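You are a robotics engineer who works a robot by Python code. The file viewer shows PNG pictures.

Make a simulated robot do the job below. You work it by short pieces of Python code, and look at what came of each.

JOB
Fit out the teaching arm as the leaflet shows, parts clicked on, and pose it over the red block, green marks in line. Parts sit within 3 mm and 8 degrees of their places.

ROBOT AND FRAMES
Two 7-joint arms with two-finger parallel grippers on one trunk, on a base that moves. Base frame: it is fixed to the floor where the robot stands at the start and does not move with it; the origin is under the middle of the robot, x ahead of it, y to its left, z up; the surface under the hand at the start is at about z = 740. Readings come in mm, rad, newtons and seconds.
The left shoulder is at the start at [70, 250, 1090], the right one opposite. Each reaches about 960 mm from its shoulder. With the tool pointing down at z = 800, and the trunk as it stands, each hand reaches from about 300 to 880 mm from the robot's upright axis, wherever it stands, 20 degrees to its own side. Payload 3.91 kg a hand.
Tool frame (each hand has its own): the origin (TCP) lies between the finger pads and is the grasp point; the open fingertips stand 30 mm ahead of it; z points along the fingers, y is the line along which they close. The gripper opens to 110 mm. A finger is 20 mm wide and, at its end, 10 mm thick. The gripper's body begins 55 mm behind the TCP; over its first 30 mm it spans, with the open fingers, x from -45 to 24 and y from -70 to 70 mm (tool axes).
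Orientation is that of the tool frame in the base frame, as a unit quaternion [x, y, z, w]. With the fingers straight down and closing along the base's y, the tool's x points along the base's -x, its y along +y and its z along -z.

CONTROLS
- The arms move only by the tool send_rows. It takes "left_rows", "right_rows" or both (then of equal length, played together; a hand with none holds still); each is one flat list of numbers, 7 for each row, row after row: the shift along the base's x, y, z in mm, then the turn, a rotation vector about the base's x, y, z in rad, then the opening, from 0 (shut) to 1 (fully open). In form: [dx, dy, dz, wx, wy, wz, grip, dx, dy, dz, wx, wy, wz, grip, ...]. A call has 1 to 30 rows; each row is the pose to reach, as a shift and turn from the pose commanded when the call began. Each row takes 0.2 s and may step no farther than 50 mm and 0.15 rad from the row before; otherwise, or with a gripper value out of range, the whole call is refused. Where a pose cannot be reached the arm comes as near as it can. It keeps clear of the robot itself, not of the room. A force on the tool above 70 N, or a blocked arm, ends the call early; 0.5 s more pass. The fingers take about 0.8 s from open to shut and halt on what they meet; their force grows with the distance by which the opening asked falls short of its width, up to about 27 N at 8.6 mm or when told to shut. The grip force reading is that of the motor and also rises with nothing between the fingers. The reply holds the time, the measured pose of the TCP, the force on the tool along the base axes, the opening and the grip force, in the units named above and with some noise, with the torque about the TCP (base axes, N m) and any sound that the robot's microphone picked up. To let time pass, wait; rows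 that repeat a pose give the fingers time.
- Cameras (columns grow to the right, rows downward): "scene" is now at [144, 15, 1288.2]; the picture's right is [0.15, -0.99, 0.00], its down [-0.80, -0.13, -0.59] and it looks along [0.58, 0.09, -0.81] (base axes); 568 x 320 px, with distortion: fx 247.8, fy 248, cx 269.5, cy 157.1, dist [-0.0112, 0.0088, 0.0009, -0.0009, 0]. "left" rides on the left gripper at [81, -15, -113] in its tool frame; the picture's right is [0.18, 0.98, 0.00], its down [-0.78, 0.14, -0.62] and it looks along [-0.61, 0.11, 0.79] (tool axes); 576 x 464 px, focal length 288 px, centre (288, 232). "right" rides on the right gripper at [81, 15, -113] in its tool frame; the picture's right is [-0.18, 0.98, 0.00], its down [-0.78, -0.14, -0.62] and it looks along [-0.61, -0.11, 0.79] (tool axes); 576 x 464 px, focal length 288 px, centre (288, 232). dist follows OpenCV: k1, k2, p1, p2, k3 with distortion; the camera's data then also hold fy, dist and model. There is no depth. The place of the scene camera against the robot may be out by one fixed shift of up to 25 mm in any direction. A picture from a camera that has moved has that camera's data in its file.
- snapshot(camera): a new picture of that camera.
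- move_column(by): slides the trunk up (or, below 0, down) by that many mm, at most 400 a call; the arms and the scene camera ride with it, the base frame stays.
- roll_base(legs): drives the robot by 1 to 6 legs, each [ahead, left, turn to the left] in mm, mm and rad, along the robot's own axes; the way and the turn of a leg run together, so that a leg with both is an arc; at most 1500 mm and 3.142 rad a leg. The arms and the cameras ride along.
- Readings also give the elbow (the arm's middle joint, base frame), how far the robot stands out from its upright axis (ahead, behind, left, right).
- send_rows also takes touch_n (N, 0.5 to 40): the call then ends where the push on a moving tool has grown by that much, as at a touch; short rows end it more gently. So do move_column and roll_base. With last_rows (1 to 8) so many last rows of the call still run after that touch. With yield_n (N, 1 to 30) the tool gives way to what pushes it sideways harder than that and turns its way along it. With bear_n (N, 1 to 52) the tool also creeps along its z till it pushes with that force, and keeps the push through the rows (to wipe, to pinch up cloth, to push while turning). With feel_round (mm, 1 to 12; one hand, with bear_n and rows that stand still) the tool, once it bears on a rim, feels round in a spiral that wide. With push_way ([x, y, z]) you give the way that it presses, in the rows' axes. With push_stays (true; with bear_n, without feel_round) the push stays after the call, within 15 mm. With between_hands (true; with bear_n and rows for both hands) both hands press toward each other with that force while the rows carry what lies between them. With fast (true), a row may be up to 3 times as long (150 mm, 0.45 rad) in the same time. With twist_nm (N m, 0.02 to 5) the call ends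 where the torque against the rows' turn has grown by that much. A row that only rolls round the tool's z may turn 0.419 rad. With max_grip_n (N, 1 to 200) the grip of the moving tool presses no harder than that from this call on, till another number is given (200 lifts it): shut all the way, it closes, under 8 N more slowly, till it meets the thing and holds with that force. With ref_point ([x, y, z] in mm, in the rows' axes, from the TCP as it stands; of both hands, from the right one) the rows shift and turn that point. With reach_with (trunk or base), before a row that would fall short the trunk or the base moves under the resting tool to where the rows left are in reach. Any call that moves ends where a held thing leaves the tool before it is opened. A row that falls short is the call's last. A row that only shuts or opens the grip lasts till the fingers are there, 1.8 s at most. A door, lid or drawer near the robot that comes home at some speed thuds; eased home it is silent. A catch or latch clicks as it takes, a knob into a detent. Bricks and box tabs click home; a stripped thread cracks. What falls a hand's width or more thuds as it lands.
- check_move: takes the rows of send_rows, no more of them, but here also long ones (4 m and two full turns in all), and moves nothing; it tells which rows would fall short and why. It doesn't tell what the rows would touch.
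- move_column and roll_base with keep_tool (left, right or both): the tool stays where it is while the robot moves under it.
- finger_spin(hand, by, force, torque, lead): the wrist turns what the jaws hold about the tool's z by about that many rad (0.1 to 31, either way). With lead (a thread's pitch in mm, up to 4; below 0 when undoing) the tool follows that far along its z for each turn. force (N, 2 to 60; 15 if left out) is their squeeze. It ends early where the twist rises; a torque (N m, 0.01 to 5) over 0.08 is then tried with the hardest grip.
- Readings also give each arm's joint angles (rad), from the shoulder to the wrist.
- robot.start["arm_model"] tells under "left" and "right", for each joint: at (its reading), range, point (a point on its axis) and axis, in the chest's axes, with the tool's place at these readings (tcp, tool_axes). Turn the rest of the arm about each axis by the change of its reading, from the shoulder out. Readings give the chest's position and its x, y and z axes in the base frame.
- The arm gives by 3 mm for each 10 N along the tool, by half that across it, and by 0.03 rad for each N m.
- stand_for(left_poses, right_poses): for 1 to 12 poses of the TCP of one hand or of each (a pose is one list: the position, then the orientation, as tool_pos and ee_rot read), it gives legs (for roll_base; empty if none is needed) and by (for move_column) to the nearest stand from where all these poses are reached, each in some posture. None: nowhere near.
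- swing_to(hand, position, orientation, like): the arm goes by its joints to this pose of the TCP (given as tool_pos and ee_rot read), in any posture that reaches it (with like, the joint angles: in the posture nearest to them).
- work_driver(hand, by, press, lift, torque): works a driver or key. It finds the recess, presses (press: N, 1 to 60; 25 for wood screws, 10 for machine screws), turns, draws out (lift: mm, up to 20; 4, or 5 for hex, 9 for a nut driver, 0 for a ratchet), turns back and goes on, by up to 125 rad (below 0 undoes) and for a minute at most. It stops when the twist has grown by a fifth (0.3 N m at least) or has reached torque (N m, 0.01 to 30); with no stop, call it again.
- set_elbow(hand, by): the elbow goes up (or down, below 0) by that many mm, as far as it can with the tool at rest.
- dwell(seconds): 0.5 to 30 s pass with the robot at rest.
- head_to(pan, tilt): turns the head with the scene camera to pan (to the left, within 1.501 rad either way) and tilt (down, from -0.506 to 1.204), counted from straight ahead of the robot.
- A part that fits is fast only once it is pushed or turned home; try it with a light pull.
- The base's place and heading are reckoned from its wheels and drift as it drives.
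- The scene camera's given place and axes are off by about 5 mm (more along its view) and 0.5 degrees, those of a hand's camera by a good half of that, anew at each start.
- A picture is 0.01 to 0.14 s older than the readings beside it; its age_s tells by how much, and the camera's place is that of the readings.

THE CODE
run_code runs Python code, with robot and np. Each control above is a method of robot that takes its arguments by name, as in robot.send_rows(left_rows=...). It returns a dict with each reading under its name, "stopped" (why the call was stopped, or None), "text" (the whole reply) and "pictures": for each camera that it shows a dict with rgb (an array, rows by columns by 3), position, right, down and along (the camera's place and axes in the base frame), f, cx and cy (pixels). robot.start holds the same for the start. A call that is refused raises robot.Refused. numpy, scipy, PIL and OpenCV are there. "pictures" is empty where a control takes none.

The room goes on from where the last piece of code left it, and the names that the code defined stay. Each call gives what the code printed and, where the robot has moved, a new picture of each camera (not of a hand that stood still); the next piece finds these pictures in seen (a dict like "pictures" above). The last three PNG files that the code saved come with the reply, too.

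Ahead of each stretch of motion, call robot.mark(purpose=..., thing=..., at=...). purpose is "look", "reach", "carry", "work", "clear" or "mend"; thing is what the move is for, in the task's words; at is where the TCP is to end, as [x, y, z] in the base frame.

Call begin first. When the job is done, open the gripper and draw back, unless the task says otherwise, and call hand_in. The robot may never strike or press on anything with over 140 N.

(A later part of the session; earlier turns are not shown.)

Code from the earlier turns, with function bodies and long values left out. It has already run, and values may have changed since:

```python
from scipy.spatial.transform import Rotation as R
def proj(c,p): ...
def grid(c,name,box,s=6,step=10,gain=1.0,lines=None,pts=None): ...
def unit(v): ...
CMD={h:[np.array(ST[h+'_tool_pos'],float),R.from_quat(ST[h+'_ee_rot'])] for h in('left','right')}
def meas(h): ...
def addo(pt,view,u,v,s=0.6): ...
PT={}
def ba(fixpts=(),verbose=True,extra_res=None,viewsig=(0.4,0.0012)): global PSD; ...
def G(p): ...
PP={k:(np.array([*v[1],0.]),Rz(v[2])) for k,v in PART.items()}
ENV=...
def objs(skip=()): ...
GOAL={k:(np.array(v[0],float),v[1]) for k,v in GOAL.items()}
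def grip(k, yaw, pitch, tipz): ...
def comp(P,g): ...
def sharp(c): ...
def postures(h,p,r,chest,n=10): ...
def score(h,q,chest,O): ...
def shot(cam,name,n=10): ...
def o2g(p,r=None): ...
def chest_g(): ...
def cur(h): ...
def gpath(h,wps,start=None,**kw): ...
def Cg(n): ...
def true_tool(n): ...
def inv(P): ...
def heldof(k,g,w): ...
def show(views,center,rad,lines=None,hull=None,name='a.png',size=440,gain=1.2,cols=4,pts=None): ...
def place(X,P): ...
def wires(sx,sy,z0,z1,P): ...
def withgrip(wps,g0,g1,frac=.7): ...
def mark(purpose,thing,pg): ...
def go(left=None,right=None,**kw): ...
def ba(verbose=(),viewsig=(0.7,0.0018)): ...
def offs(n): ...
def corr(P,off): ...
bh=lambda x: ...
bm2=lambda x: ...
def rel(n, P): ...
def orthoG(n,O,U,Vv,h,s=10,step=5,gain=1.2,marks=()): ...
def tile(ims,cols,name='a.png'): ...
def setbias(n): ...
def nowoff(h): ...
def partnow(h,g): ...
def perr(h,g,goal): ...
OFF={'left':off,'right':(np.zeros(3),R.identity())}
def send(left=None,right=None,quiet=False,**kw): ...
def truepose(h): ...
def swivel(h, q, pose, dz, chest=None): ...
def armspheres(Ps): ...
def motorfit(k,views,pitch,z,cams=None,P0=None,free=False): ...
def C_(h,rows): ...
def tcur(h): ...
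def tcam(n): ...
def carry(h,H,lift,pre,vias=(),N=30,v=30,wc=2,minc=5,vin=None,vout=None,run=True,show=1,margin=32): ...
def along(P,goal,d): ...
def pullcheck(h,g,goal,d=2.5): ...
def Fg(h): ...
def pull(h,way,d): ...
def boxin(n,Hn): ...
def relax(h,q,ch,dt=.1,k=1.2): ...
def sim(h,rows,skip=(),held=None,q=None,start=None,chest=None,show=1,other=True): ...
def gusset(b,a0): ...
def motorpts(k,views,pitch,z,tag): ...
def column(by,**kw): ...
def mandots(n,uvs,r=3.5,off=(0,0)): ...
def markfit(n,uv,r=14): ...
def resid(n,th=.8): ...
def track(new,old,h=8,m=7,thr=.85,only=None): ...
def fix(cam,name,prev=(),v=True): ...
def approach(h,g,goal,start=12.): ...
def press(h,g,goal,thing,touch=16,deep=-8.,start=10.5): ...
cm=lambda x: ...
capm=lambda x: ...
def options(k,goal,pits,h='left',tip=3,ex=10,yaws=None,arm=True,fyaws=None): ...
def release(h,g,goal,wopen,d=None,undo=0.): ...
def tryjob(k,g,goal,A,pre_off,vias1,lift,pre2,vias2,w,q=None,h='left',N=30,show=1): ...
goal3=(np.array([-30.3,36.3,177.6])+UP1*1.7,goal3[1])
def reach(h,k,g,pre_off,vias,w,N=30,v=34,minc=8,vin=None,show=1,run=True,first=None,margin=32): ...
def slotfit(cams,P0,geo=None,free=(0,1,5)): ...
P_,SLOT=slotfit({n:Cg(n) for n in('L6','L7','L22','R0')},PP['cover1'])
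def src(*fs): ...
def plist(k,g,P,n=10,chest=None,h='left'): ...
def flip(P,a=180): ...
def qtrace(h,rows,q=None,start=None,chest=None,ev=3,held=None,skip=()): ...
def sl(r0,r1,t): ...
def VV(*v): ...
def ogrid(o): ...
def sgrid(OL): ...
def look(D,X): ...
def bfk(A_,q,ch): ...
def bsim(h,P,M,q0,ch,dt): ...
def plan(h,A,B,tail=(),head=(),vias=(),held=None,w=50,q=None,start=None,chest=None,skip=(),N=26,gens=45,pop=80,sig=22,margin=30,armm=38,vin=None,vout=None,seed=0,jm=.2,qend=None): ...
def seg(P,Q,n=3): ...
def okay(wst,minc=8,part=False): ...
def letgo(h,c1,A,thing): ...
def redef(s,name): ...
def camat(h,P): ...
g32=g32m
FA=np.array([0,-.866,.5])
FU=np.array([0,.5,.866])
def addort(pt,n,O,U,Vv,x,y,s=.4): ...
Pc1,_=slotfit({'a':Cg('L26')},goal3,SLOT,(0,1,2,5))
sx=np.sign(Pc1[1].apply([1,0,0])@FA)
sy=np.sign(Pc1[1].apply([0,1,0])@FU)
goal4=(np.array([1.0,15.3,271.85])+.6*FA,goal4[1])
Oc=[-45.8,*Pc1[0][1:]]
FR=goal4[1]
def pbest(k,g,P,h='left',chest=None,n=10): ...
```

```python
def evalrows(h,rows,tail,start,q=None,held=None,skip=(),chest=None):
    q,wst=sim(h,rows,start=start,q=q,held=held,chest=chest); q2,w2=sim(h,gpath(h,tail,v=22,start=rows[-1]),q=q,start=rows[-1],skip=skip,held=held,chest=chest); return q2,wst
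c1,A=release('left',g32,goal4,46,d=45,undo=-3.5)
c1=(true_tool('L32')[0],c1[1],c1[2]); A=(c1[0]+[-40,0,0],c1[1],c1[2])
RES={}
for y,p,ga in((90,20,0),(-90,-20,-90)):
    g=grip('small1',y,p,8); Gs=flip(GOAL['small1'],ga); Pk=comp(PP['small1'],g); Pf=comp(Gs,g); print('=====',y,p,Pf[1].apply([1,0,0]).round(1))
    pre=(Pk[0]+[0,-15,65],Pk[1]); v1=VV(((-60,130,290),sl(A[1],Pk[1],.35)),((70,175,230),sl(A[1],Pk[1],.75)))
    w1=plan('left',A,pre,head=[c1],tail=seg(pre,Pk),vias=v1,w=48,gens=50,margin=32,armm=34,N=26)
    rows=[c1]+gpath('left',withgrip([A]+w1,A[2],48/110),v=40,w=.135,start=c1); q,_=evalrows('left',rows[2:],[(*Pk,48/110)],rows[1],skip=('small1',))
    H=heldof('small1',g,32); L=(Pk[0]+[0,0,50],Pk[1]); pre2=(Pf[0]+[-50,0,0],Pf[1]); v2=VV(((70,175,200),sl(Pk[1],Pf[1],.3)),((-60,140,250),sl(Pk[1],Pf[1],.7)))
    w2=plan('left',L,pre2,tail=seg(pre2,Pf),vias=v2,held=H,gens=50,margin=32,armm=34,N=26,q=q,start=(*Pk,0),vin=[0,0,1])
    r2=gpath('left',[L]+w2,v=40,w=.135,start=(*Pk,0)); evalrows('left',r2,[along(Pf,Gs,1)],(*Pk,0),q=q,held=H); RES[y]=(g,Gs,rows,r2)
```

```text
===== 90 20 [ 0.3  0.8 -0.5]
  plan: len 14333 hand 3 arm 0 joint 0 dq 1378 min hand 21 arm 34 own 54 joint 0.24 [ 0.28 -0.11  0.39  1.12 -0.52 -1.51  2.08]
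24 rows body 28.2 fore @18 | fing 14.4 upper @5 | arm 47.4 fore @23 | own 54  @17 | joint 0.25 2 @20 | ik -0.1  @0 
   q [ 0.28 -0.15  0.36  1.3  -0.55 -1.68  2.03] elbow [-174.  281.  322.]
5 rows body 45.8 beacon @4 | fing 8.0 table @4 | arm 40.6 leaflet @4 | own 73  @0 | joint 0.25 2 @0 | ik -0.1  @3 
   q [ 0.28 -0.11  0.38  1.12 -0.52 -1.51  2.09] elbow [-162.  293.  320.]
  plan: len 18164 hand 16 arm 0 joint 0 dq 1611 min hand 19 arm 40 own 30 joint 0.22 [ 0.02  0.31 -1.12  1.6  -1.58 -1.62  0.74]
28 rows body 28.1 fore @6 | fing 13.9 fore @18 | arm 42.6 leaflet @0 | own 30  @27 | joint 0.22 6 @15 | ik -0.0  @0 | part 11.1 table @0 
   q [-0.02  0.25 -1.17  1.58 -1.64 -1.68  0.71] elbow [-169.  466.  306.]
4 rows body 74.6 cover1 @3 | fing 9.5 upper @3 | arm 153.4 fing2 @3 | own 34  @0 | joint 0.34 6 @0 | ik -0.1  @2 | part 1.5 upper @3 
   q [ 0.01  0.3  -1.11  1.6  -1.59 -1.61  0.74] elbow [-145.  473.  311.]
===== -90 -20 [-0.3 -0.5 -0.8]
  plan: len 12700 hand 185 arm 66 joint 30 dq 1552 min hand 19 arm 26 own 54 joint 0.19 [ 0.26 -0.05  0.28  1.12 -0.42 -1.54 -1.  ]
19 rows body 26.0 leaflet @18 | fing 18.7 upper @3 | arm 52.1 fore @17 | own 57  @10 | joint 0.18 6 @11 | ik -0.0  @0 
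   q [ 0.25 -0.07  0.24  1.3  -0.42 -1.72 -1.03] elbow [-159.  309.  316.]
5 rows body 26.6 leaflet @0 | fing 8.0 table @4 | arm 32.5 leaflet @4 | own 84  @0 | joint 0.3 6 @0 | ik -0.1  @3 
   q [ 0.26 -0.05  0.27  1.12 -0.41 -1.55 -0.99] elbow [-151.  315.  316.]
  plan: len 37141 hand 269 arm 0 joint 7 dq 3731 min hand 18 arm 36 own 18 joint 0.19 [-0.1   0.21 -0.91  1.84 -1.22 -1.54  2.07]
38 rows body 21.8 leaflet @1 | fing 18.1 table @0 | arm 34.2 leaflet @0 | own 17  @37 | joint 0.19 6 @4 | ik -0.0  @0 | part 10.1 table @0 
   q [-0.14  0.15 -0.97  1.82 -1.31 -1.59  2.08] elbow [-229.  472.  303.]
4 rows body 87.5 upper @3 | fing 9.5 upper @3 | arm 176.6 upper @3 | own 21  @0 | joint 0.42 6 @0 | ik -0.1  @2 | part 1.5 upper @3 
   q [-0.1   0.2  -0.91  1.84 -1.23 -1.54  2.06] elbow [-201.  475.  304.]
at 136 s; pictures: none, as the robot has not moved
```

```python
RA=np.array([[0,0,1.],[0,1,0],[-1,0,0]])
EL=np.array([0,72.3,239.2]); WR=np.array([0,-41.4,304.2]); SH=np.array([0,1.3,117.5])
def cyla(c,a0,a1,r): return ('cyl',np.array([(a0+a1)/2,c[1],c[2]]),np.array([r,abs(a1-a0)/2]),RA)
ENV['upper'][2]=cyla(EL,-31,-1,25); ENV['studs']=[cyla(EL,-39.5,-30,8.5),cyla(WR,-48,-38,8.5),('cyl',np.array([14.,18,301]),np.array([8.,8]),np.eye(3)),('cyl',np.array([-19.5,-42,358]),np.array([14.,6]),np.eye(3))]
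g33,Gs1,_,_=RES[90]; Pk=comp(PP['small1'],g33); pre=(Pk[0]+[0,-15,65],Pk[1]); v1=VV(((-70,130,300),sl(A[1],Pk[1],.35)),((70,175,230),sl(A[1],Pk[1],.75)))
w1=plan('left',A,pre,head=[c1],tail=seg(pre,Pk),vias=v1,w=48,gens=70,margin=38,armm=40,N=30)
rows=[c1]+gpath('left',withgrip([A]+w1,A[2],48/110),v=40,w=.135,start=c1); sim('left',rows[:3],start=c1,skip=('cover2',)); q,wst=evalrows('left',rows[2:],[(*Pk,48/110)],rows[1],skip=('small1',))
print([r[0].round(0).tolist() for r in rows])
if okay(wst,20):
    mark('clear','second yellow cover',A[0]); go(left=C_('left',rows[:2]))
    mark('reach','first small motor',Pk[0]); go(left=C_('left',rows[2:]))
    fix('left','L33'); grid(sharp(Cg('L33')),'a.png',(0,0,576,464),2,50,lines=wires(32,32,0,32,PP['small1']))
```

```text
plan: len 13052 hand 4 arm 2 joint 0 dq 1274 min hand 25 arm 39 own 54 joint 0.20 [ 0.3  -0.15  0.46  1.12 -0.59 -1.49  2.04]
3 rows body 41.4 cover1 @0 | fing 7.0 fore @0 | arm 135.2 cover1 @0 | own 70  @2 | joint 0.32 6 @2 | ik -0.0  @0 
   q [ 0.06  0.13 -1.04  1.6  -1.51 -1.68  0.62] elbow [-177.  409.  301.]
24 rows body 32.5 studs @16 | fing 16.4 upper @5 | arm 44.0 fore @23 | own 55  @15 | joint 0.2 6 @17 | ik -0.1  @23 
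   q [ 0.3  -0.2   0.44  1.3  -0.62 -1.65  1.98] elbow [-182.  265.  327.]
5 rows body 45.8 beacon @4 | fing 8.0 table @4 | arm 40.2 fore @2 | own 68  @0 | joint 0.21 2 @0 | ik -0.1  @3 
   q [ 0.3  -0.15  0.45  1.12 -0.58 -1.49  2.05] elbow [-167.  280.  323.]
[[-37.0, 19.0, 269.0], [-64.0, 19.0, 269.0], [-77.0, 25.0, 274.0], [-76.0, 42.0, 285.0], [-73.0, 57.0, 295.0], [-69.0, 72.0, 303.0], [-61.0, 85.0, 310.0], [-50.0, 97.0, 313.0], [-36.0, 108.0, 313.0], [-19.0, 118.0, 310.0], [-1.0, 127.0, 305.0], [17.0, 136.0, 300.0], [34.0, 144.0, 294.0], [52.0, 152.0, 288.0], [69.0, 160.0, 281.0], [86.0, 166.0, 274.0], [101.0, 172.0, 266.0], [115.0, 175.0, 257.0], [127.0, 177.0, 247.0], [137.0, 175.0, 232.0], [144.0, 171.0, 216.0], [148.0, 168.0, 194.0], [150.0, 168.0, 167.0], [152.0, 170.0, 138.0], [152.0, 172.0, 116.0], [152.0, 173.0, 106.0]]
left G [-62.   17.1 270.4] -cmd [2.3 0.  0.5] drot [4. 6. 1.] F [0.1 0.6 0.3] T [-0.    0.01  0.01] grip 46.2 0.0 t 137.3 
   q [ 0.09  0.14 -1.05  1.57 -1.5  -1.67  0.59] elb [-166.  406.  302.] chest [-449.3  278.   697.9]
left G [152.5 173.7 108.8] -cmd [0.2 2.6 2.6] drot [ 5.  6. -4.] F [ 0.2  0.2 -0.8] T [-0.04 -0.01  0.  ] grip 47.2 0.1 t 142.6 
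   q [ 0.28 -0.18  0.39  1.33 -0.58 -1.67  1.99] elb [-180.  276.  324.] chest [-449.6  277.7  698.8]
[(1, array([1.9, 1. ])), 0] kept 1 rms 0.05 L33 true [153.  173.4 108. ] true-cmd [0.6 2.4 1.9] [ 2.  4. -4.] true-reading [ 0.4 -0.3 -0.7] [-3. -1.  0.]
at 143 s; pictures: scene, left, a.png
```

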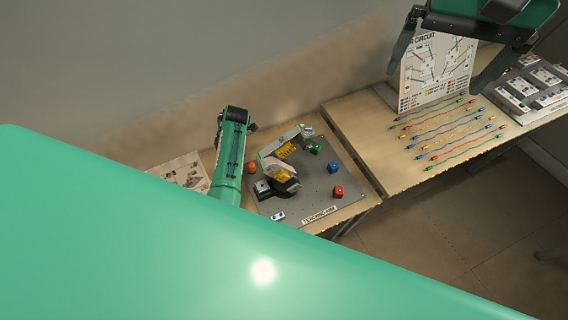

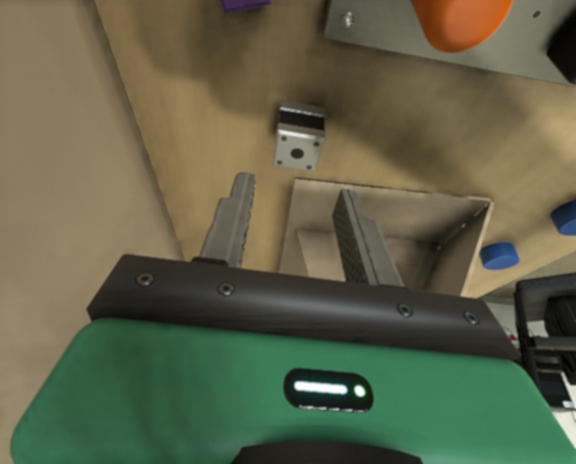

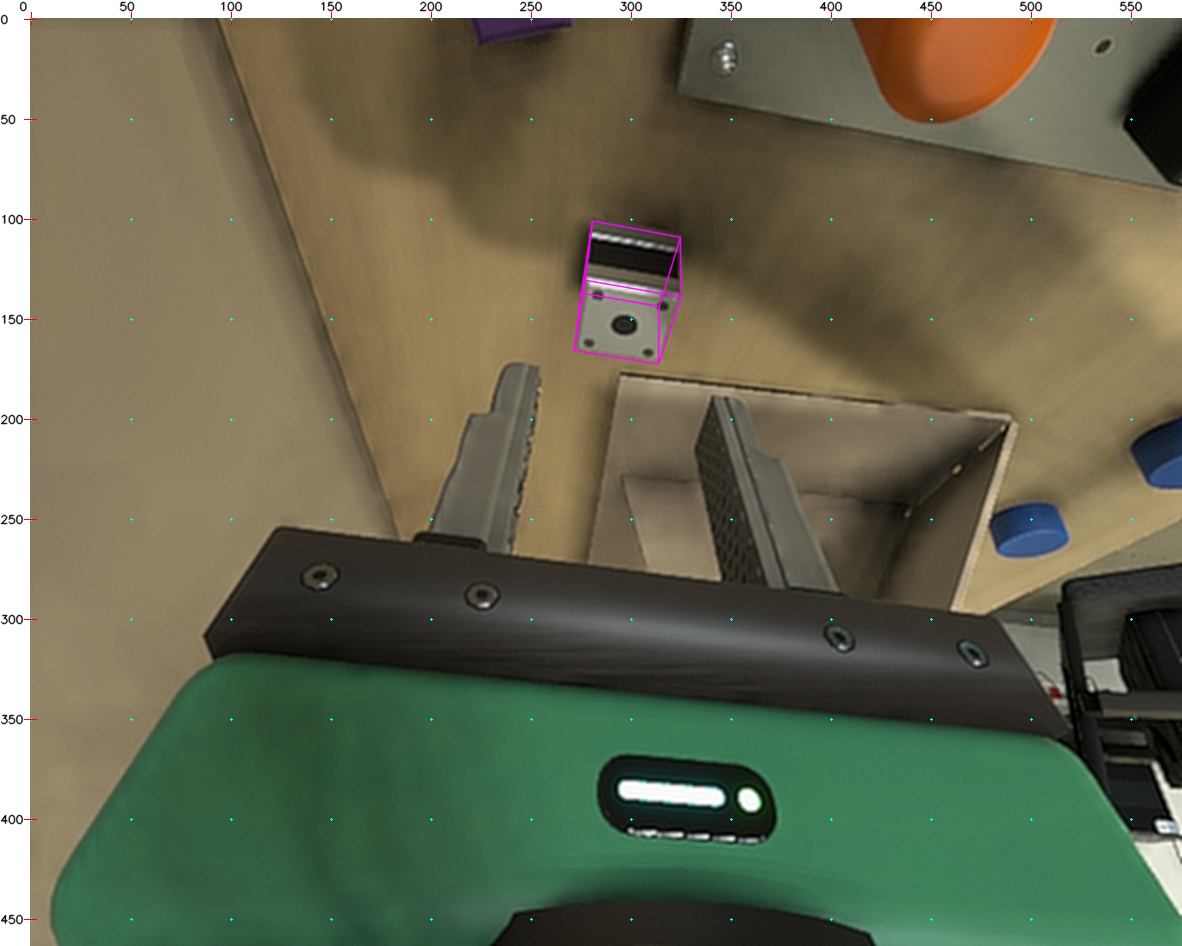

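```python
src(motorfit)
P=motorfit('small1',['L33'],22,32)
print(P)
```

```text
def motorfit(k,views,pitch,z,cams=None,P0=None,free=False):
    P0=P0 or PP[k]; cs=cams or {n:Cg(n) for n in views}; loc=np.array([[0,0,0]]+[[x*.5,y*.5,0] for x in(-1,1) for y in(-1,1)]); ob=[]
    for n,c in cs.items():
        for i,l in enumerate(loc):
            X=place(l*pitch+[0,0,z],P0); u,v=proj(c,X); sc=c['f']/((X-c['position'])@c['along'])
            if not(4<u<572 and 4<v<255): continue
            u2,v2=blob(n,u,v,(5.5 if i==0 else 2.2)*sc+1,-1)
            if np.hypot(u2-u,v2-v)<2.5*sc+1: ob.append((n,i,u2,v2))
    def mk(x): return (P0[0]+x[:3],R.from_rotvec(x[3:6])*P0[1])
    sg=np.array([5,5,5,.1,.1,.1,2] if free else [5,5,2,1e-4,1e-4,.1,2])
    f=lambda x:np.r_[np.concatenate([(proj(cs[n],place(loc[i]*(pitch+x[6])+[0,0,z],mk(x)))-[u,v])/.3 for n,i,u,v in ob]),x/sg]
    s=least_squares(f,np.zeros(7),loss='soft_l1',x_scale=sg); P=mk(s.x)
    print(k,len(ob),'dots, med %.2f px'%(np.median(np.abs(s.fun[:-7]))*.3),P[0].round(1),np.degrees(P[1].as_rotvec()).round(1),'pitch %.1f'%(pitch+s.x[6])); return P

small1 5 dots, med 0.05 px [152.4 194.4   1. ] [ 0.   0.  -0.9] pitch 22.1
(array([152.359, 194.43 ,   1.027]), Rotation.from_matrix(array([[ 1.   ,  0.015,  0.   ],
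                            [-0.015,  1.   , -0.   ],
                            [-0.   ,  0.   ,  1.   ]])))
at 143 s; pictures: none, as the robot has not moved
```

```python
PP['small1']=P; Pk=comp(P,g33); c=tcur('left')
r1=gpath('left',[(Pk[0]+[0,-5,28],Pk[1],46/110),(*Pk,44/110)],v=22,start=c); q,wst=sim('left',r1,skip=('small1',),start=c)
if okay(wst,15):
    go(left=C_('left',r1)); p,r,_=cur('left'); go(left=[(p,r,0.)]); shot('left','L34')
    motorfit('small1',['L34'],22,32)
    Pin=motorfit('small1',['L34'],22,32,cams={'L34':tcam('L34')},P0=inv(g33),free=True); gm=inv(Pin); print(gm[0].round(1),g33[0].round(1),np.degrees((gm[1]*g33[1].inv()).as_rotvec()).round(1))
    print(rel('L34',motorfit('small1',['L34'],22,32))[0].round(1))
```

```text
5 rows body 45.9 beacon @4 | fing 8.0 table @4 | arm 42.6 leaflet @4 | own 71  @0 | joint 0.23 2 @0 | ik -0.1  @3 
   q [ 0.29 -0.12  0.41  1.12 -0.54 -1.5   2.07] elbow [-164.  287.  323.]
left G [151.8 185.7  40.2] -cmd [0.2 0.2 1.5] drot [ 2. -0. -0.] F [-0.1  0.2 -0.7] T [ 0.   -0.04  0.04] grip 44.2 0.2 t 144.0 
   q [ 0.28 -0.14  0.42  1.13 -0.56 -1.5   2.07] elb [-167.  286.  323.] chest [-449.8  277.8  698.7]
left G [151.5 186.   40.2] -cmd [-0.1  0.5  1.5] drot [ 3.  2. -1.] F [ 0.4 -0.3  0.5] T [0.01 0.01 0.02] grip 31.8 27.0 t 144.7 
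   q [ 0.28 -0.14  0.42  1.13 -0.56 -1.5   2.07] elb [-167.  286.  321.] chest [-449.5  277.7  698.7]
small1 5 dots, med 0.13 px [151.  193.2   0.8] [-0.   0.  -0.8] pitch 22.0
small1 5 dots, med 0.06 px [ 6.4  0.1 38.4] [ 116.2 -115.7  -20.9] pitch 22.2
[-0.1 -7.6 38.2] [-0.  -6.5 39.6] [ 0.6 -0.2  0.2]
small1 5 dots, med 0.13 px [151.  193.2   0.8] [-0.   0.  -0.8] pitch 22.0
[-0.2 -6.8 37.8]
at 145 s; pictures: scene, left
```

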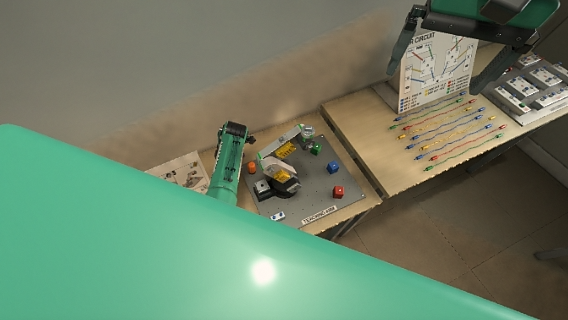

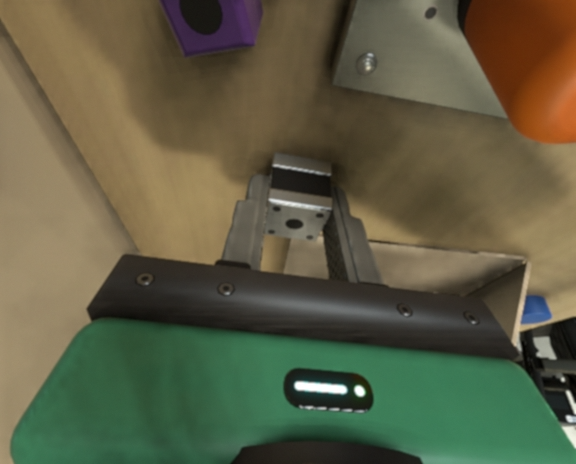

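```python
g33=(np.array([-0.15,-7.0,38.0]),g33[1]); goal5=(np.array([-31.5,72.3,239.2]),Gs1[1]); Pf=comp(goal5,g33); H=heldof('small1',g33,32); c0=tcur('left')
c=camat('left',along(Pf,goal5,16)); print({p:proj(c,G(PT[p])).round(0).tolist() for p in('c1s0','c1s3','c1t0','c1t3','mAf0','wp3')})
L=(c0[0]+[0,-8,45],c0[1]); pre2=along(Pf,goal5,38); v2=VV(((70,175,200),sl(c0[1],Pf[1],.3)),((-60,140,250),sl(c0[1],Pf[1],.7)))
w2=plan('left',L,pre2,tail=seg(pre2,Pf),vias=v2,held=H,gens=70,margin=36,armm=40,N=28,vin=[0,0,1],vout=[1,-.6,0])
rows=gpath('left',[L]+w2+[along(Pf,goal5,16)],v=40,w=.135,start=c0); q,wst=sim('left',rows,start=c0,held=H); print([r[0].round(0).tolist() for r in rows])
```

```text
{'c1s0': [201.0, 173.0], 'c1s3': [159.0, 167.0], 'c1t0': [198.0, 148.0], 'c1t3': [152.0, 141.0], 'mAf0': [14.0, 169.0], 'wp3': [270.0, 270.0]}
  plan: len 18321 hand 15 arm 0 joint 1 dq 1621 min hand 22 arm 40 own 40 joint 0.20 [ 0.01  0.31 -1.12  1.6  -1.59 -1.62  0.74]
29 rows body 32.4 studs @14 | fing 16.7 studs @28 | arm 43.1 fore @0 | own 43  @26 | joint 0.2 6 @13 | ik -0.1  @28 | part 8.0 studs @28 
   q [ 0.    0.29 -1.13  1.59 -1.6  -1.63  0.73] elbow [-152.  471.  311.]
[[152.0, 185.0, 63.0], [152.0, 177.0, 93.0], [152.0, 169.0, 115.0], [148.0, 161.0, 137.0], [144.0, 153.0, 159.0], [139.0, 145.0, 180.0], [135.0, 141.0, 199.0], [130.0, 138.0, 215.0], [124.0, 136.0, 228.0], [117.0, 132.0, 240.0], [108.0, 128.0, 251.0], [99.0, 124.0, 262.0], [89.0, 121.0, 271.0], [78.0, 118.0, 281.0], [66.0, 115.0, 290.0], [54.0, 112.0, 298.0], [41.0, 109.0, 304.0], [29.0, 104.0, 309.0], [15.0, 100.0, 313.0], [1.0, 96.0, 317.0], [-15.0, 92.0, 320.0], [-31.0, 88.0, 321.0], [-47.0, 84.0, 319.0], [-63.0, 80.0, 314.0], [-78.0, 77.0, 302.0], [-93.0, 74.0, 282.0], [-104.0, 75.0, 253.0], [-104.0, 78.0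, 236.0], [-86.0, 78.0, 236.0]]
at 145 s; pictures: none, as the robot has not moved
```

```python
def slotobs(n,P,tag=('c1s','c1t'),sgn=None):
    Pn,_=slotfit({'a':Cg(n)},P,SLOT,(0,1,2,5))
    for i,k_ in enumerate((1.5,.5,-.5,-1.5)):
        for t,s in zip(tag,(1,-1)):
            X=place(np.array([s*sx*SLOT[1]/2,sy*k_*SLOT[0],SLOT[2]]),Pn); addo(f'{t}{i}',n,*proj(Cg(n),X),.4)
if okay(wst,20,True):
    mark('carry','first small motor',Pf[0]); go(left=C_('left',rows))
    fix('left','L35'); grid(sharp(Cg('L35')),'a.png',(0,0,576,464),2,50,pts=[G(PT[p]) for p in('c1s0','c1s3','c1t0','c1t3','mAf0')])
```

```text
left G [-85.5  77.4 232.7] -cmd [ 0.7  1.4 -1.2] drot [-0. -1.  0.] F [-0.4 -0.3 -0.4] T [ 0.02  0.02 -0.05] grip 31.8 26.8 t 151.1 
   q [-0.03  0.27 -1.1   1.58 -1.64 -1.61  0.74] elb [-166.  478.  307.] chest [-449.7  278.3  698.1]
[0, 0] kept 0 rms -1.00 L35 true [-86.1  79.9 233.2] true-cmd [ 0.1  3.8 -0.7] [-1.  1. -1.] true-reading [-0.6  2.4  0.5] [-1.  2. -1.]
at 151 s; pictures: scene, left, a.png
```

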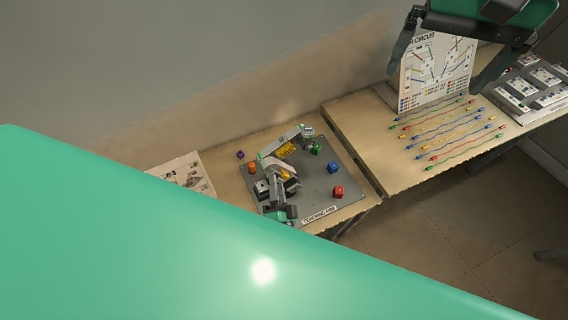

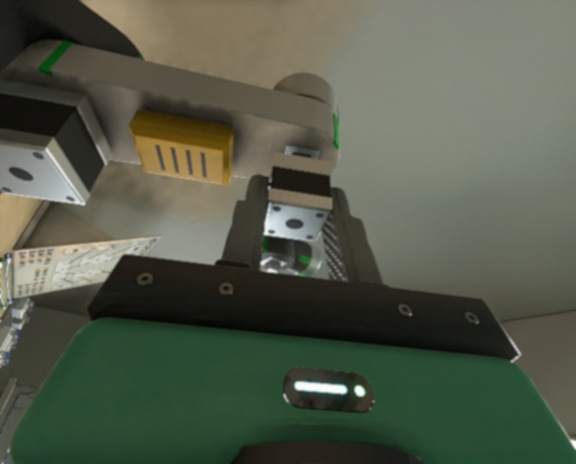

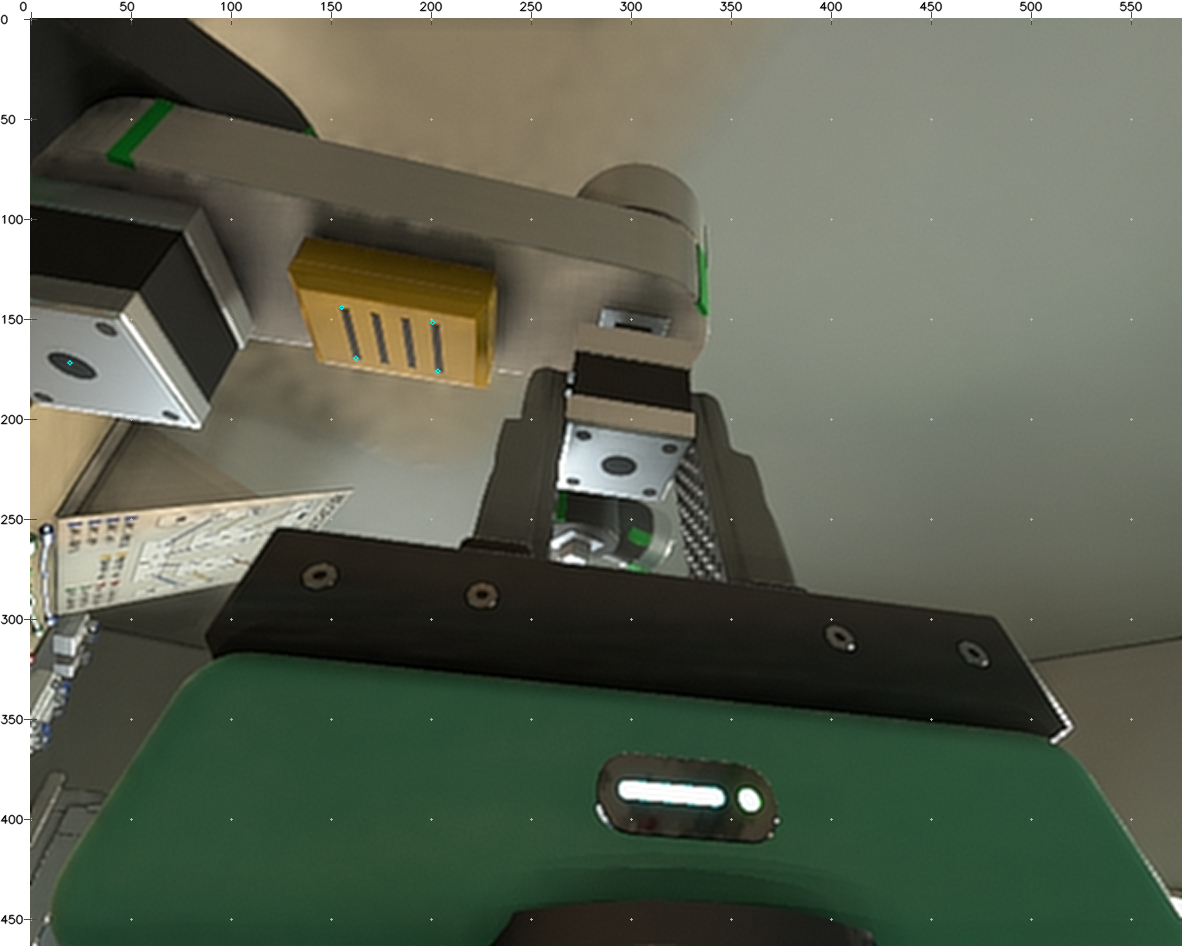

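```python
slotobs('L35',PP['cover1']); motorpts('motorA',['L35'],32,40,'mAf'); ba(('L35',)); resid('L35',.5); OFF['left']=offs('L35')
for p in['c1s0','c1t3','es','ep0','ep1','ep2','mAf0']: print(p,G(PT[p]).round(1),PSD[p].round(1))
tile([orthoG(n,[a,72.3,239.2],FA,FU,24,s=9,marks=[(20,20)]) for a in(-29,-31.5) for n in('L35','L31','L30')],3)
print(comp(inv(goal5),comp(true_tool('L35'),inv(g33)))[0].round(1))
```

```text
slots: shift [ 1.14 -1.16  1.07  0.    0.   -0.77] [] unexplained 0.14
L35 12 rms 0.12 [-0.7 -0.4  0.2] [ 0.3  0.5 -0.3] sd [0.5 0.5 0.6]
{}
L35 true [-85.6  79.5 232.6] true-cmd [ 0.5  3.5 -1.3] [-2.  2. -1.] true-reading [-0.2  2.1 -0.1] [-2.  2. -1.]
c1s0 [-45.8  35.  195. ] [0.9 0.6 0.3]
c1t3 [-46.1  40.4 164.1] [0.9 0.6 0.3]
es [-36.3  72.  239.1] [1.1 0.7 0.4]
ep0 [-28.2  85.7 242.6] [1.3 0.8 0.5]
ep1 [-28.5  68.3 252.7] [1.3 0.8 0.5]
ep2 [-27.9  58.1 235.4] [1.3 0.9 0.4]
mAf0 [-71.1   1.3 116.6] [0.9 0.6 0.4]
[ 2.  -2.6 16.1]
at 151 s; pictures: a.png
```

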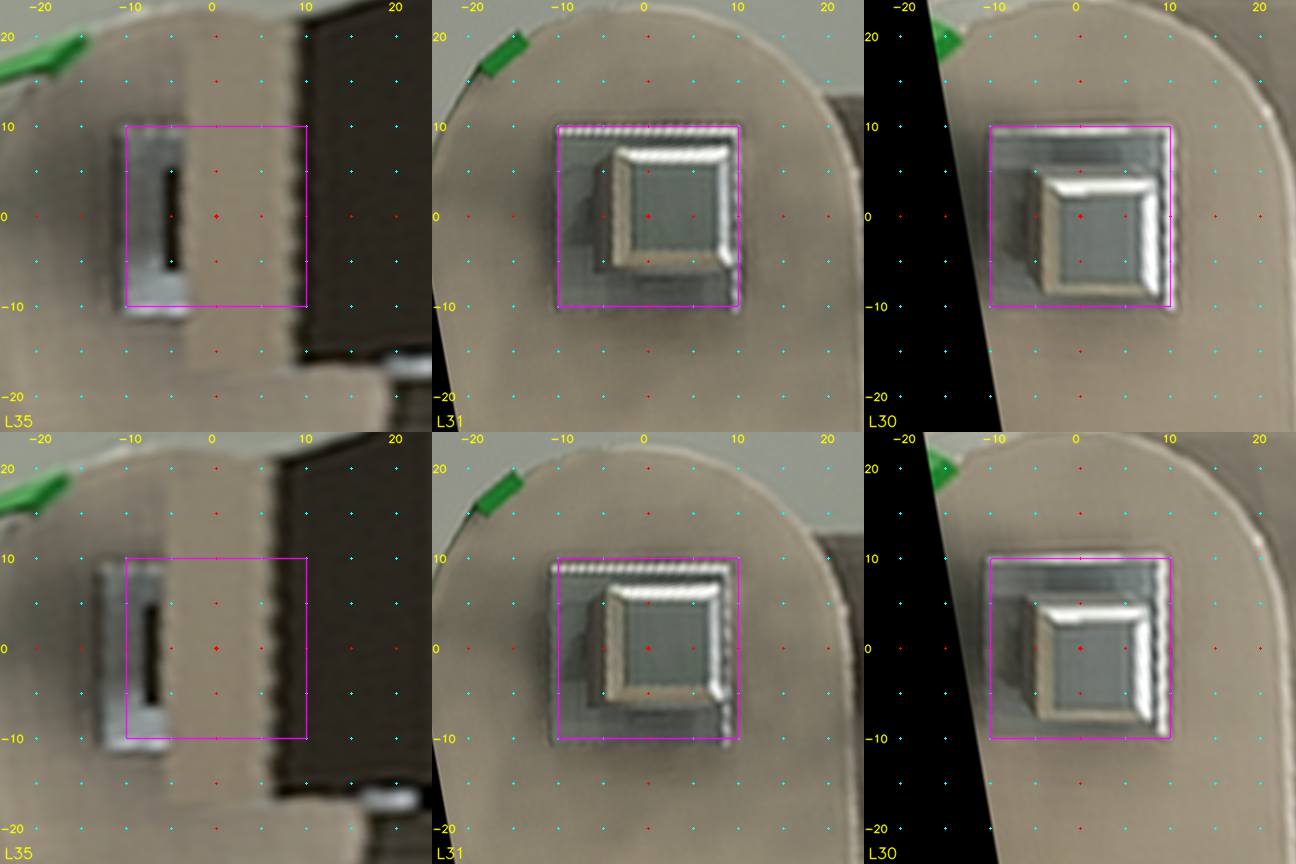

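```python
goal5=(np.array([-31.,72.3,239.2])-.35*FU-.2*FA,goal5[1])
r=press('left',g33,goal5,'first small motor',touch=12,deep=-7,start=10.5)
off0=OFF['left']; shot('left','L36'); slotobs('L36',PP['cover1']); motorpts('motorA',['L36'],32,40,'mAf'); ba(('L36',)); resid('L36',.5); offs('L36')
print(comp(inv(goal5),comp(true_tool('L36'),inv(g33)))[0].round(1))
```

```text
part vs seat (seat axes): [ 1.7 -2.4 16.6] rot [-0.1  0.2  0.2]
  >> stopped in row 6 (left hand): the force on the tool changed by as much as was asked; the commanded pose now lies on the row's line, as far along as the tool got
left G [-77.7  76.4 234.3] -cmd [ 0.   1.4 -2.4] drot [ 5. -3.  2.] F [-2.3  0.8 -2.7] T [0.03 0.12 0.03] grip 31.8 27.5 t 152.9 
   q [-0.02  0.28 -1.09  1.59 -1.63 -1.6   0.73] elb [-161.  477.  308.] chest [-449.4  278.4  698.1]
   part vs seat (seat axes): [0.  0.  8.2] rot [0. 0. 0.]
slots: shift [ 0.85 -1.54  0.22  0.    0.   -0.92] [] unexplained 0.15
L36 10 rms 0.28 [-0.6  0.1 -0.9] [-0.1 -1.1  0.4] sd [0.5 0.5 0.5]
{'mAf0': array([-0.8, -0.4])}
L36 true [-77.2  77.6 234.8] true-cmd [ 0.5  2.6 -1.8] [ 5. -1.  5.] true-reading [0.5 1.2 0.6] [0. 2. 2.]
[0.8 0.3 8.2]
at 153 s; pictures: scene, left
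```

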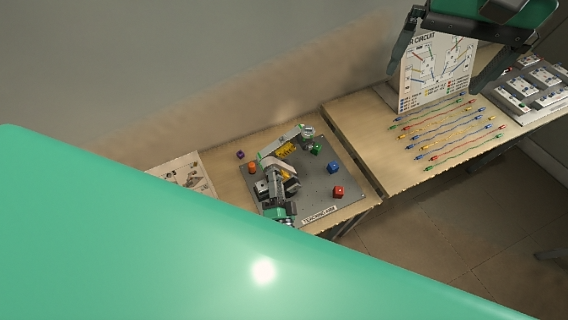

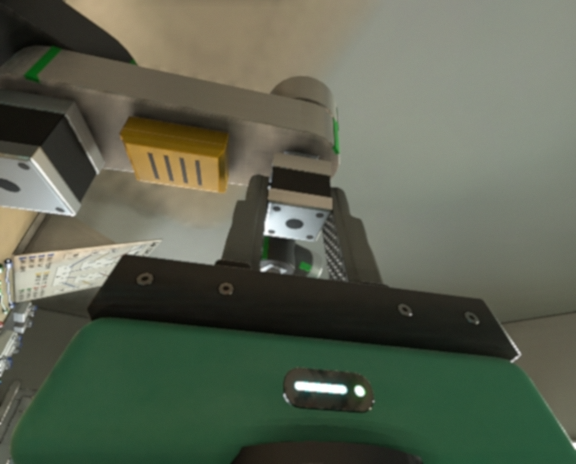

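```python
tile([orthoG('L36',[-36.7,72.3,239.2],FA,FU,26,s=12,marks=[(32,32)]),orthoG('L36',[-28.7,72.3,239.2],FA,FU,26,s=12,marks=[(20,20)])],2)
Pp=comp(true_tool('L36'),inv(g33))
show(['L36','L35'],Pp[0]+[-14,0,0],34,lines=wires(32,32,0,32,Pp),name='b.png',size=640)
tcx=tcam('L34'); show([tcx,tcam('L36')],inv(g33)[0]+inv(g33)[1].apply([0,0,16]),30,lines=wires(32,32,0,32,inv(g33)),name='c.png',size=640)
```

```text
at 153 s; pictures: a.png, b.png, c.png
```

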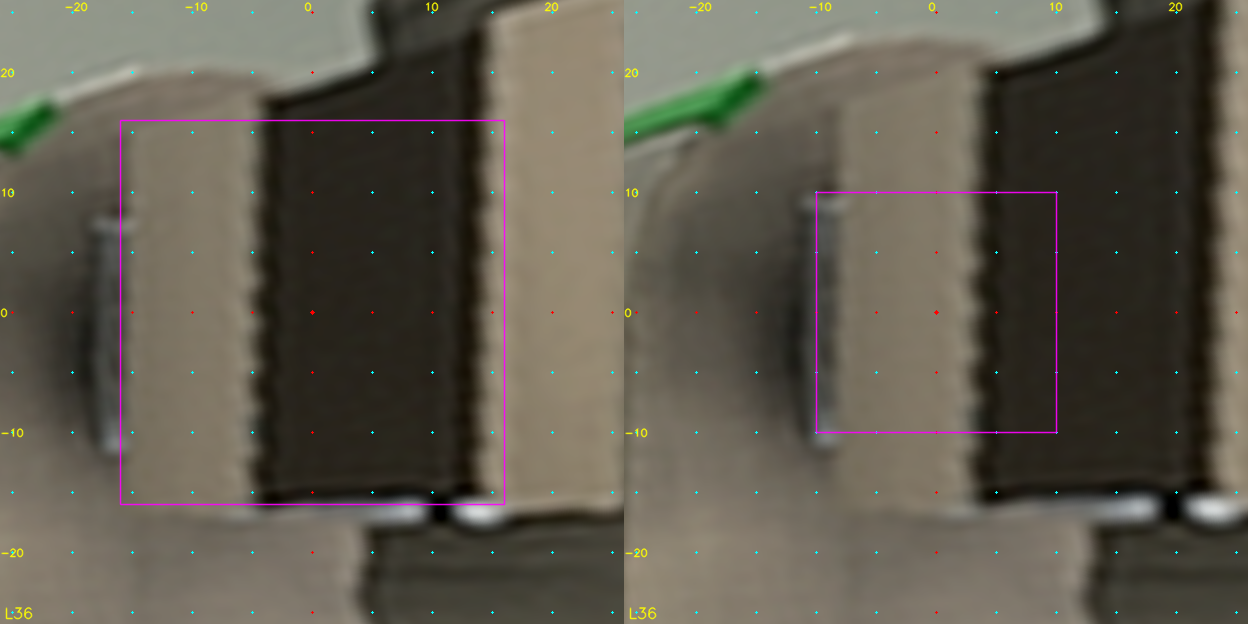

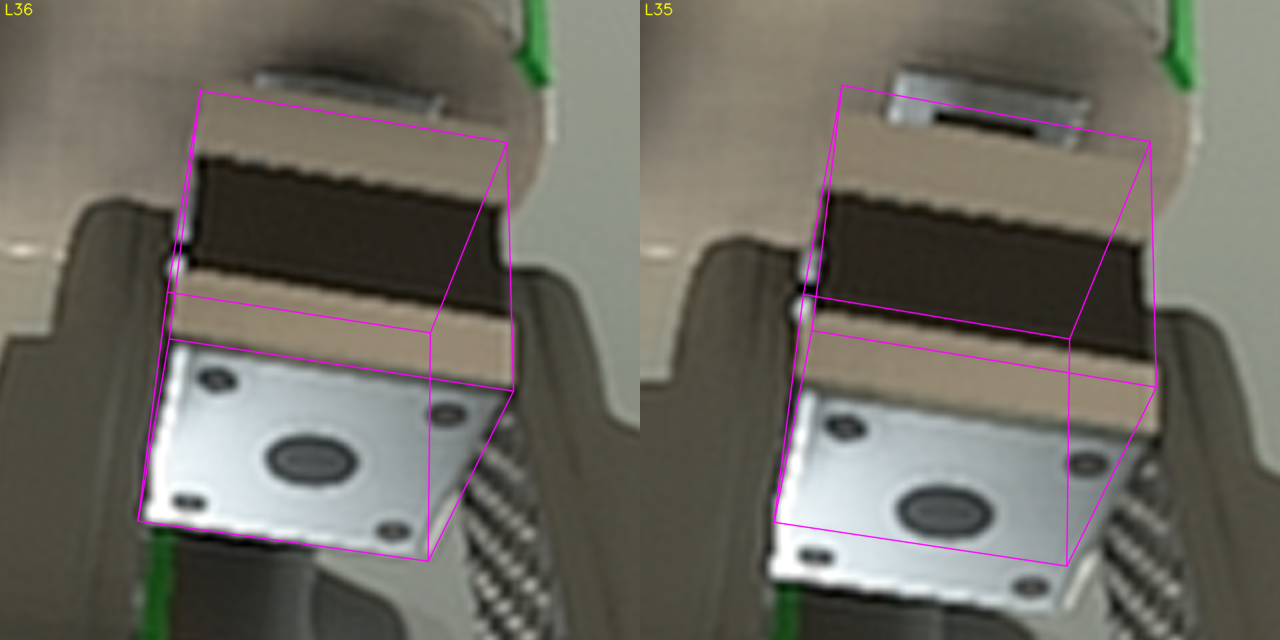

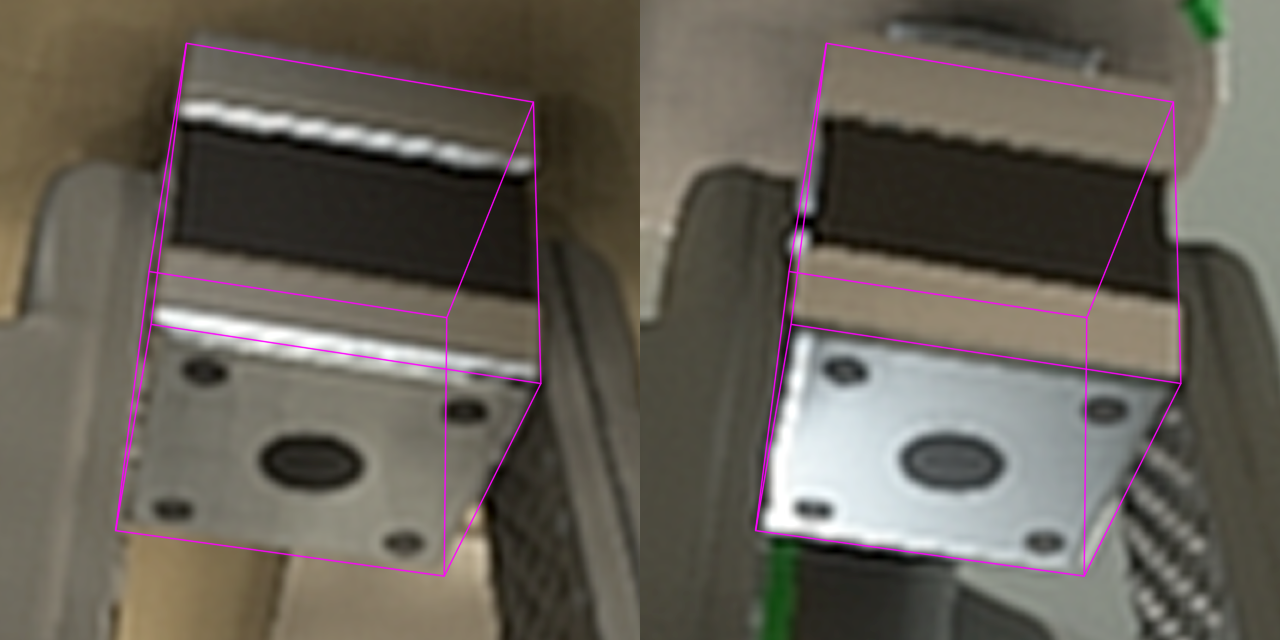

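```python
def resync(h):
    CMD[h]=[meas(h)[0].copy(),CMD[h][1]]
def feel(h,way,n=12,rad=3):
    c=cur(h); r=go(**{h:[c]*2},bear_n=n,feel_round=rad,push_way=list(unit(way))); resync(h); return r
mark('work','first small motor (feel it onto its stud)',comp(goal5,g33)[0])
r=feel('left',np.array([1.,0,0])); print(r['text'][:500])
shot('left','L37'); slotobs('L37',PP['cover1']); motorpts('motorA',['L37'],32,40,'mAf'); ba(('L37',)); resid('L37',.5); offs('L37')
print(comp(inv(goal5),comp(true_tool('L37'),inv(g33)))[0].round(1))
```

```text
>> the left tool went since the first touch: [7.4, -1.4, -0.8]
  >> heard: snap
  >> stopped in row 2 (left hand): it sank and bears again, or is held from two sides; the commanded pose is now the measured one
left G [-70.2  77.7 235.1] -cmd [0. 0. 0.] drot [0. 0. 0.] F [-2.2  0.6  1.3] T [ 0.    0.   -0.01] grip 31.8 26.7 t 155.7 
   q [-0.02  0.3  -1.08  1.6  -1.62 -1.58  0.74] elb [-152.  477.  311.] chest [-449.3  278.3  699.5]
time_s: 155.7
left_tool_pos: [346.9, -116.4, 975.8]
left_ee_rot: [0.492, 0.415, 0.159, 0.748]
left_wrist_force: [-1.9, 1.3, 1.3]
left_mean force: [-5.56, 3.83, -2.33]
left_torque: [0.0, 0.0, -0.01]
left_grip_width: 31.8
left_grip_force: 26.7
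left_joint angles: [-0.017, 0.295, -1.079, 1.597, -1.623, -1.581, 0.737]
left_elbow: [406.9, 286.8, 1051.4]
right_tool_pos: [176.5, -280.6, 1381.9]
right_ee_rot: [0.535, 0.845, 0.002, -0.001]
right_wrist_force: [0.2, -0.6, -0.1]
right_mean force: [0.0, -0.01
slots: shift [-0.22 -1.    1.06  0.    0.   -0.97] [] unexplained 0.19
L37 9 rms 0.14 [-0.3 -0.8 -0.9] [ 1.3  0.3 -1.1] sd [0.5 0.5 0.5]
{}
L37 true [-69.5  78.8 234.7] true-cmd [ 0.7  1.  -0.4] [-1.  1.  1.] true-reading [ 0.7  1.  -0.4] [-1.  1.  1.]
[ 0.5 -0.5  0.5]
at 156 s; pictures: scene, left
```

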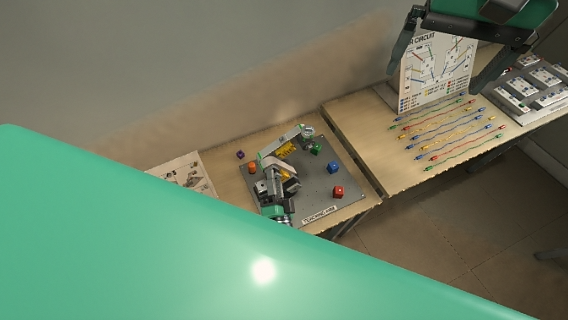

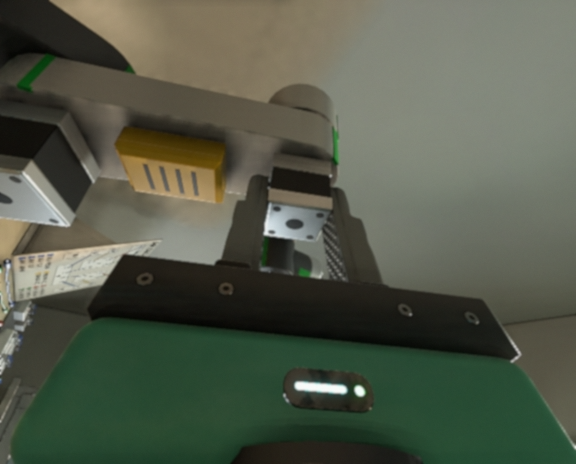

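```python
OFF['left']=offs('L37')
def pull2(h,way,thing,n=3.0,step=.8,N=9):
    way=unit(way); p,r,g_=cur(h); f0=Fg(h)@way; p0=o2g(*meas(h))[0]; mark('work',thing+' (light pull to check it)',tcur(h)[0]+way*3)
    rr=go(**{h:[(p+way*step*(i+1),r,g_) for i in range(N)]},touch_n=float(max(f0,0)+n)); print('   moved along the stud %.1f'%((o2g(*meas(h))[0]-p0)@way),'held' if rr['stopped'] else 'NOT STOPPED'); return rr
r=pull2('left',[-1,0,0],'first small motor')
```

```text
L37 true [-69.5  78.8 234.7] true-cmd [ 0.7  1.  -0.4] [-1.  1.  1.] true-reading [ 0.7  1.  -0.4] [-1.  1.  1.]
  >> stopped in row 7 (left hand): the force on the tool changed by as much as was asked; the commanded pose now lies on the row's line, as far along as the tool got
left G [-70.2  77.7 235.1] -cmd [0. 0. 0.] drot [-1.  1.  1.] F [ 2.2  1.3 -1.1] T [-0.01 -0.04  0.  ] grip 31.8 27.7 t 157.6 
   q [-0.02  0.3  -1.08  1.6  -1.62 -1.58  0.74] elb [-156.  480.  312.] chest [-449.3  277.7  698.8]
   moved along the stud 0.0 held
at 158 s; pictures: scene
```

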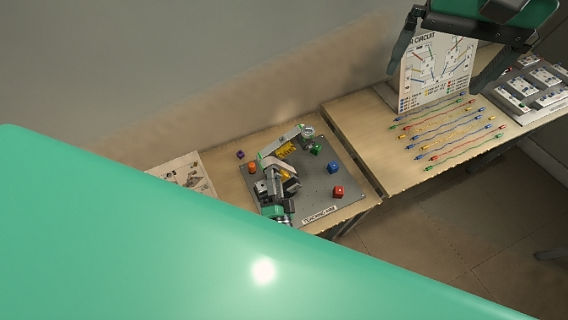

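```python
PP['small1']=(goal5[0]+[-.5,0,0],goal5[1]); ENV['studs']=ENV['studs'][1:]
def opened(h,n,wopen,d):
    c=tcur(h); return (c[0],c[1],wopen/110),(c[0]+unit(n)*d,c[1],wopen/110)
c1,A=opened('left',[-1,0,0],44,40)
GOAL['small2']=(np.array([-41.,-41.4,304.2]),GOAL['small2'][1])
RES={}
for y,p,ga in((180,12,90),(-90,15,0)):
    g=grip('small2',y,p,8); Gs=flip(GOAL['small2'],ga); Pk=comp(PP['small2'],g); Pf=comp(Gs,g); print('=====',y,p,Pf[1].apply([1,0,0]).round(1))
    pre=(Pk[0]+[0,0,70],Pk[1]); v1=VV(((-140,280,220),sl(A[1],Pk[1],.55)))
    w1=plan('left',A,pre,head=[c1],tail=seg(pre,Pk),vias=v1,w=52,gens=45,margin=34,armm=36,N=24)
    rows=[c1]+gpath('left',withgrip([A]+w1,A[2],52/110),v=40,w=.135,start=c1); q,_=evalrows('left',rows[2:],[(*Pk,52/110)],rows[1],skip=('small2',))
    H=heldof('small2',g,32); L=(Pk[0]+[0,0,40],Pk[1]); pre2=(Pf[0]+[-45,0,0],Pf[1]); v2=VV(((-150,250,230),sl(Pk[1],Pf[1],.5)))
    w2=plan('left',L,pre2,tail=seg(pre2,Pf),vias=v2,held=H,gens=45,margin=34,armm=36,N=24,q=q,start=(*Pk,0),vin=[0,0,1])
    r2=gpath('left',[L]+w2,v=40,w=.135,start=(*Pk,0)); evalrows('left',r2,[along(Pf,Gs,1)],(*Pk,0),q=q,held=H); RES[y]=(g,Gs,rows,r2)
```

```text
===== 180 12 [0.2 1.  0. ]
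  plan: len 13480 hand 87 arm 0 joint 0 dq 1382 min hand 15 arm 40 own 35 joint 0.39 [-0.11  1.2  -1.42  1.84  0.15 -0.44 -0.27]
18 rows body 67.6 small1 @2 | fing 6.0 small1 @1 | arm 135.8 leaflet @17 | own 38  @0 | joint 0.37 4 @11 | ik -0.0  @0 
   q [-0.13  1.34 -1.41  2.05  0.12 -0.5  -0.22] elbow [ 37. 689. 591.]
5 rows body 45.5 leaflet @4 | fing 8.0 table @4 | arm 102.6 leaflet @4 | own 219  @0 | joint 0.48 4 @0 | ik -0.1  @1 
   q [-0.1   1.2  -1.43  1.84  0.14 -0.44 -0.26] elbow [ 20. 677. 535.]
  plan: len 17591 hand 1 arm 0 joint 12 dq 1254 min hand 23 arm 40 own 53 joint 0.18 [ 0.27  0.11 -1.19  1.59 -1.29 -1.76 -0.02]
19 rows body 50.9 leaflet @0 | fing 19.4 table @0 | arm 108.0 leaflet @0 | own 52  @12 | joint 0.19 6 @17 | ik -0.1  @18 | part 11.4 table @0 
   q [ 0.24  0.05 -1.24  1.57 -1.33 -1.81 -0.03] elbow [-153.  337.  312.]
4 rows body 85.1 small1 @3 | fing 8.3 studs @3 | arm 132.4 small1 @3 | own 81  @0 | joint 0.2 6 @0 | ik -0.1  @1 | part -4.0 studs @3 
   q [ 0.24  0.09 -1.16  1.59 -1.32 -1.72 -0.03] elbow [-141.  350.  313.]
===== -90 15 [ 0.3  1.  -0. ]
  plan: len 12568 hand 68 arm 0 joint 0 dq 923 min hand 16 arm 40 own 35 joint 0.39 [-0.63  1.04 -0.9   1.86 -0.44 -0.65  1.51]
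15 rows body 63.6 small1 @2 | fing 5.4 small1 @1 | arm 144.9 fing2 @2 | own 37  @0 | joint 0.39 6 @0 | ik -0.0  @0 
   q [-0.72  1.19 -0.87  2.08 -0.45 -0.75  1.56] elbow [-37. 736. 570.]
5 rows body 62.0 white @4 | fing 8.0 table @4 | arm 147.1 white @4 | own 191  @0 | joint 0.44 1 @0 | ik -0.1  @3 
   q [-0.63  1.04 -0.9   1.86 -0.44 -0.65  1.51] elbow [-71. 730. 519.]
  plan: len 17717 hand 1 arm 0 joint 12 dq 1279 min hand 23 arm 40 own 54 joint 0.19 [ 0.3   0.15 -1.24  1.62 -1.24 -1.75 -0.01]
19 rows body 72.2 white @0 | fing 19.1 small1 @12 | arm 150.0 leaflet @10 | own 53  @10 | joint 0.19 6 @16 | ik -0.1  @18 | part 11.8 table @0 
   q [ 0.27  0.09 -1.29  1.6  -1.29 -1.81 -0.02] elbow [-136.  340.  315.]
4 rows body 81.6 small1 @3 | fing 8.3 studs @3 | arm 128.1 small1 @3 | own 86  @0 | joint 0.21 6 @0 | ik -0.1  @1 | part -4.0 studs @3 
   q [ 0.27  0.14 -1.21  1.62 -1.28 -1.72 -0.02] elbow [-122.  354.  317.]
at 158 s; pictures: none, as the robot has not moved
```

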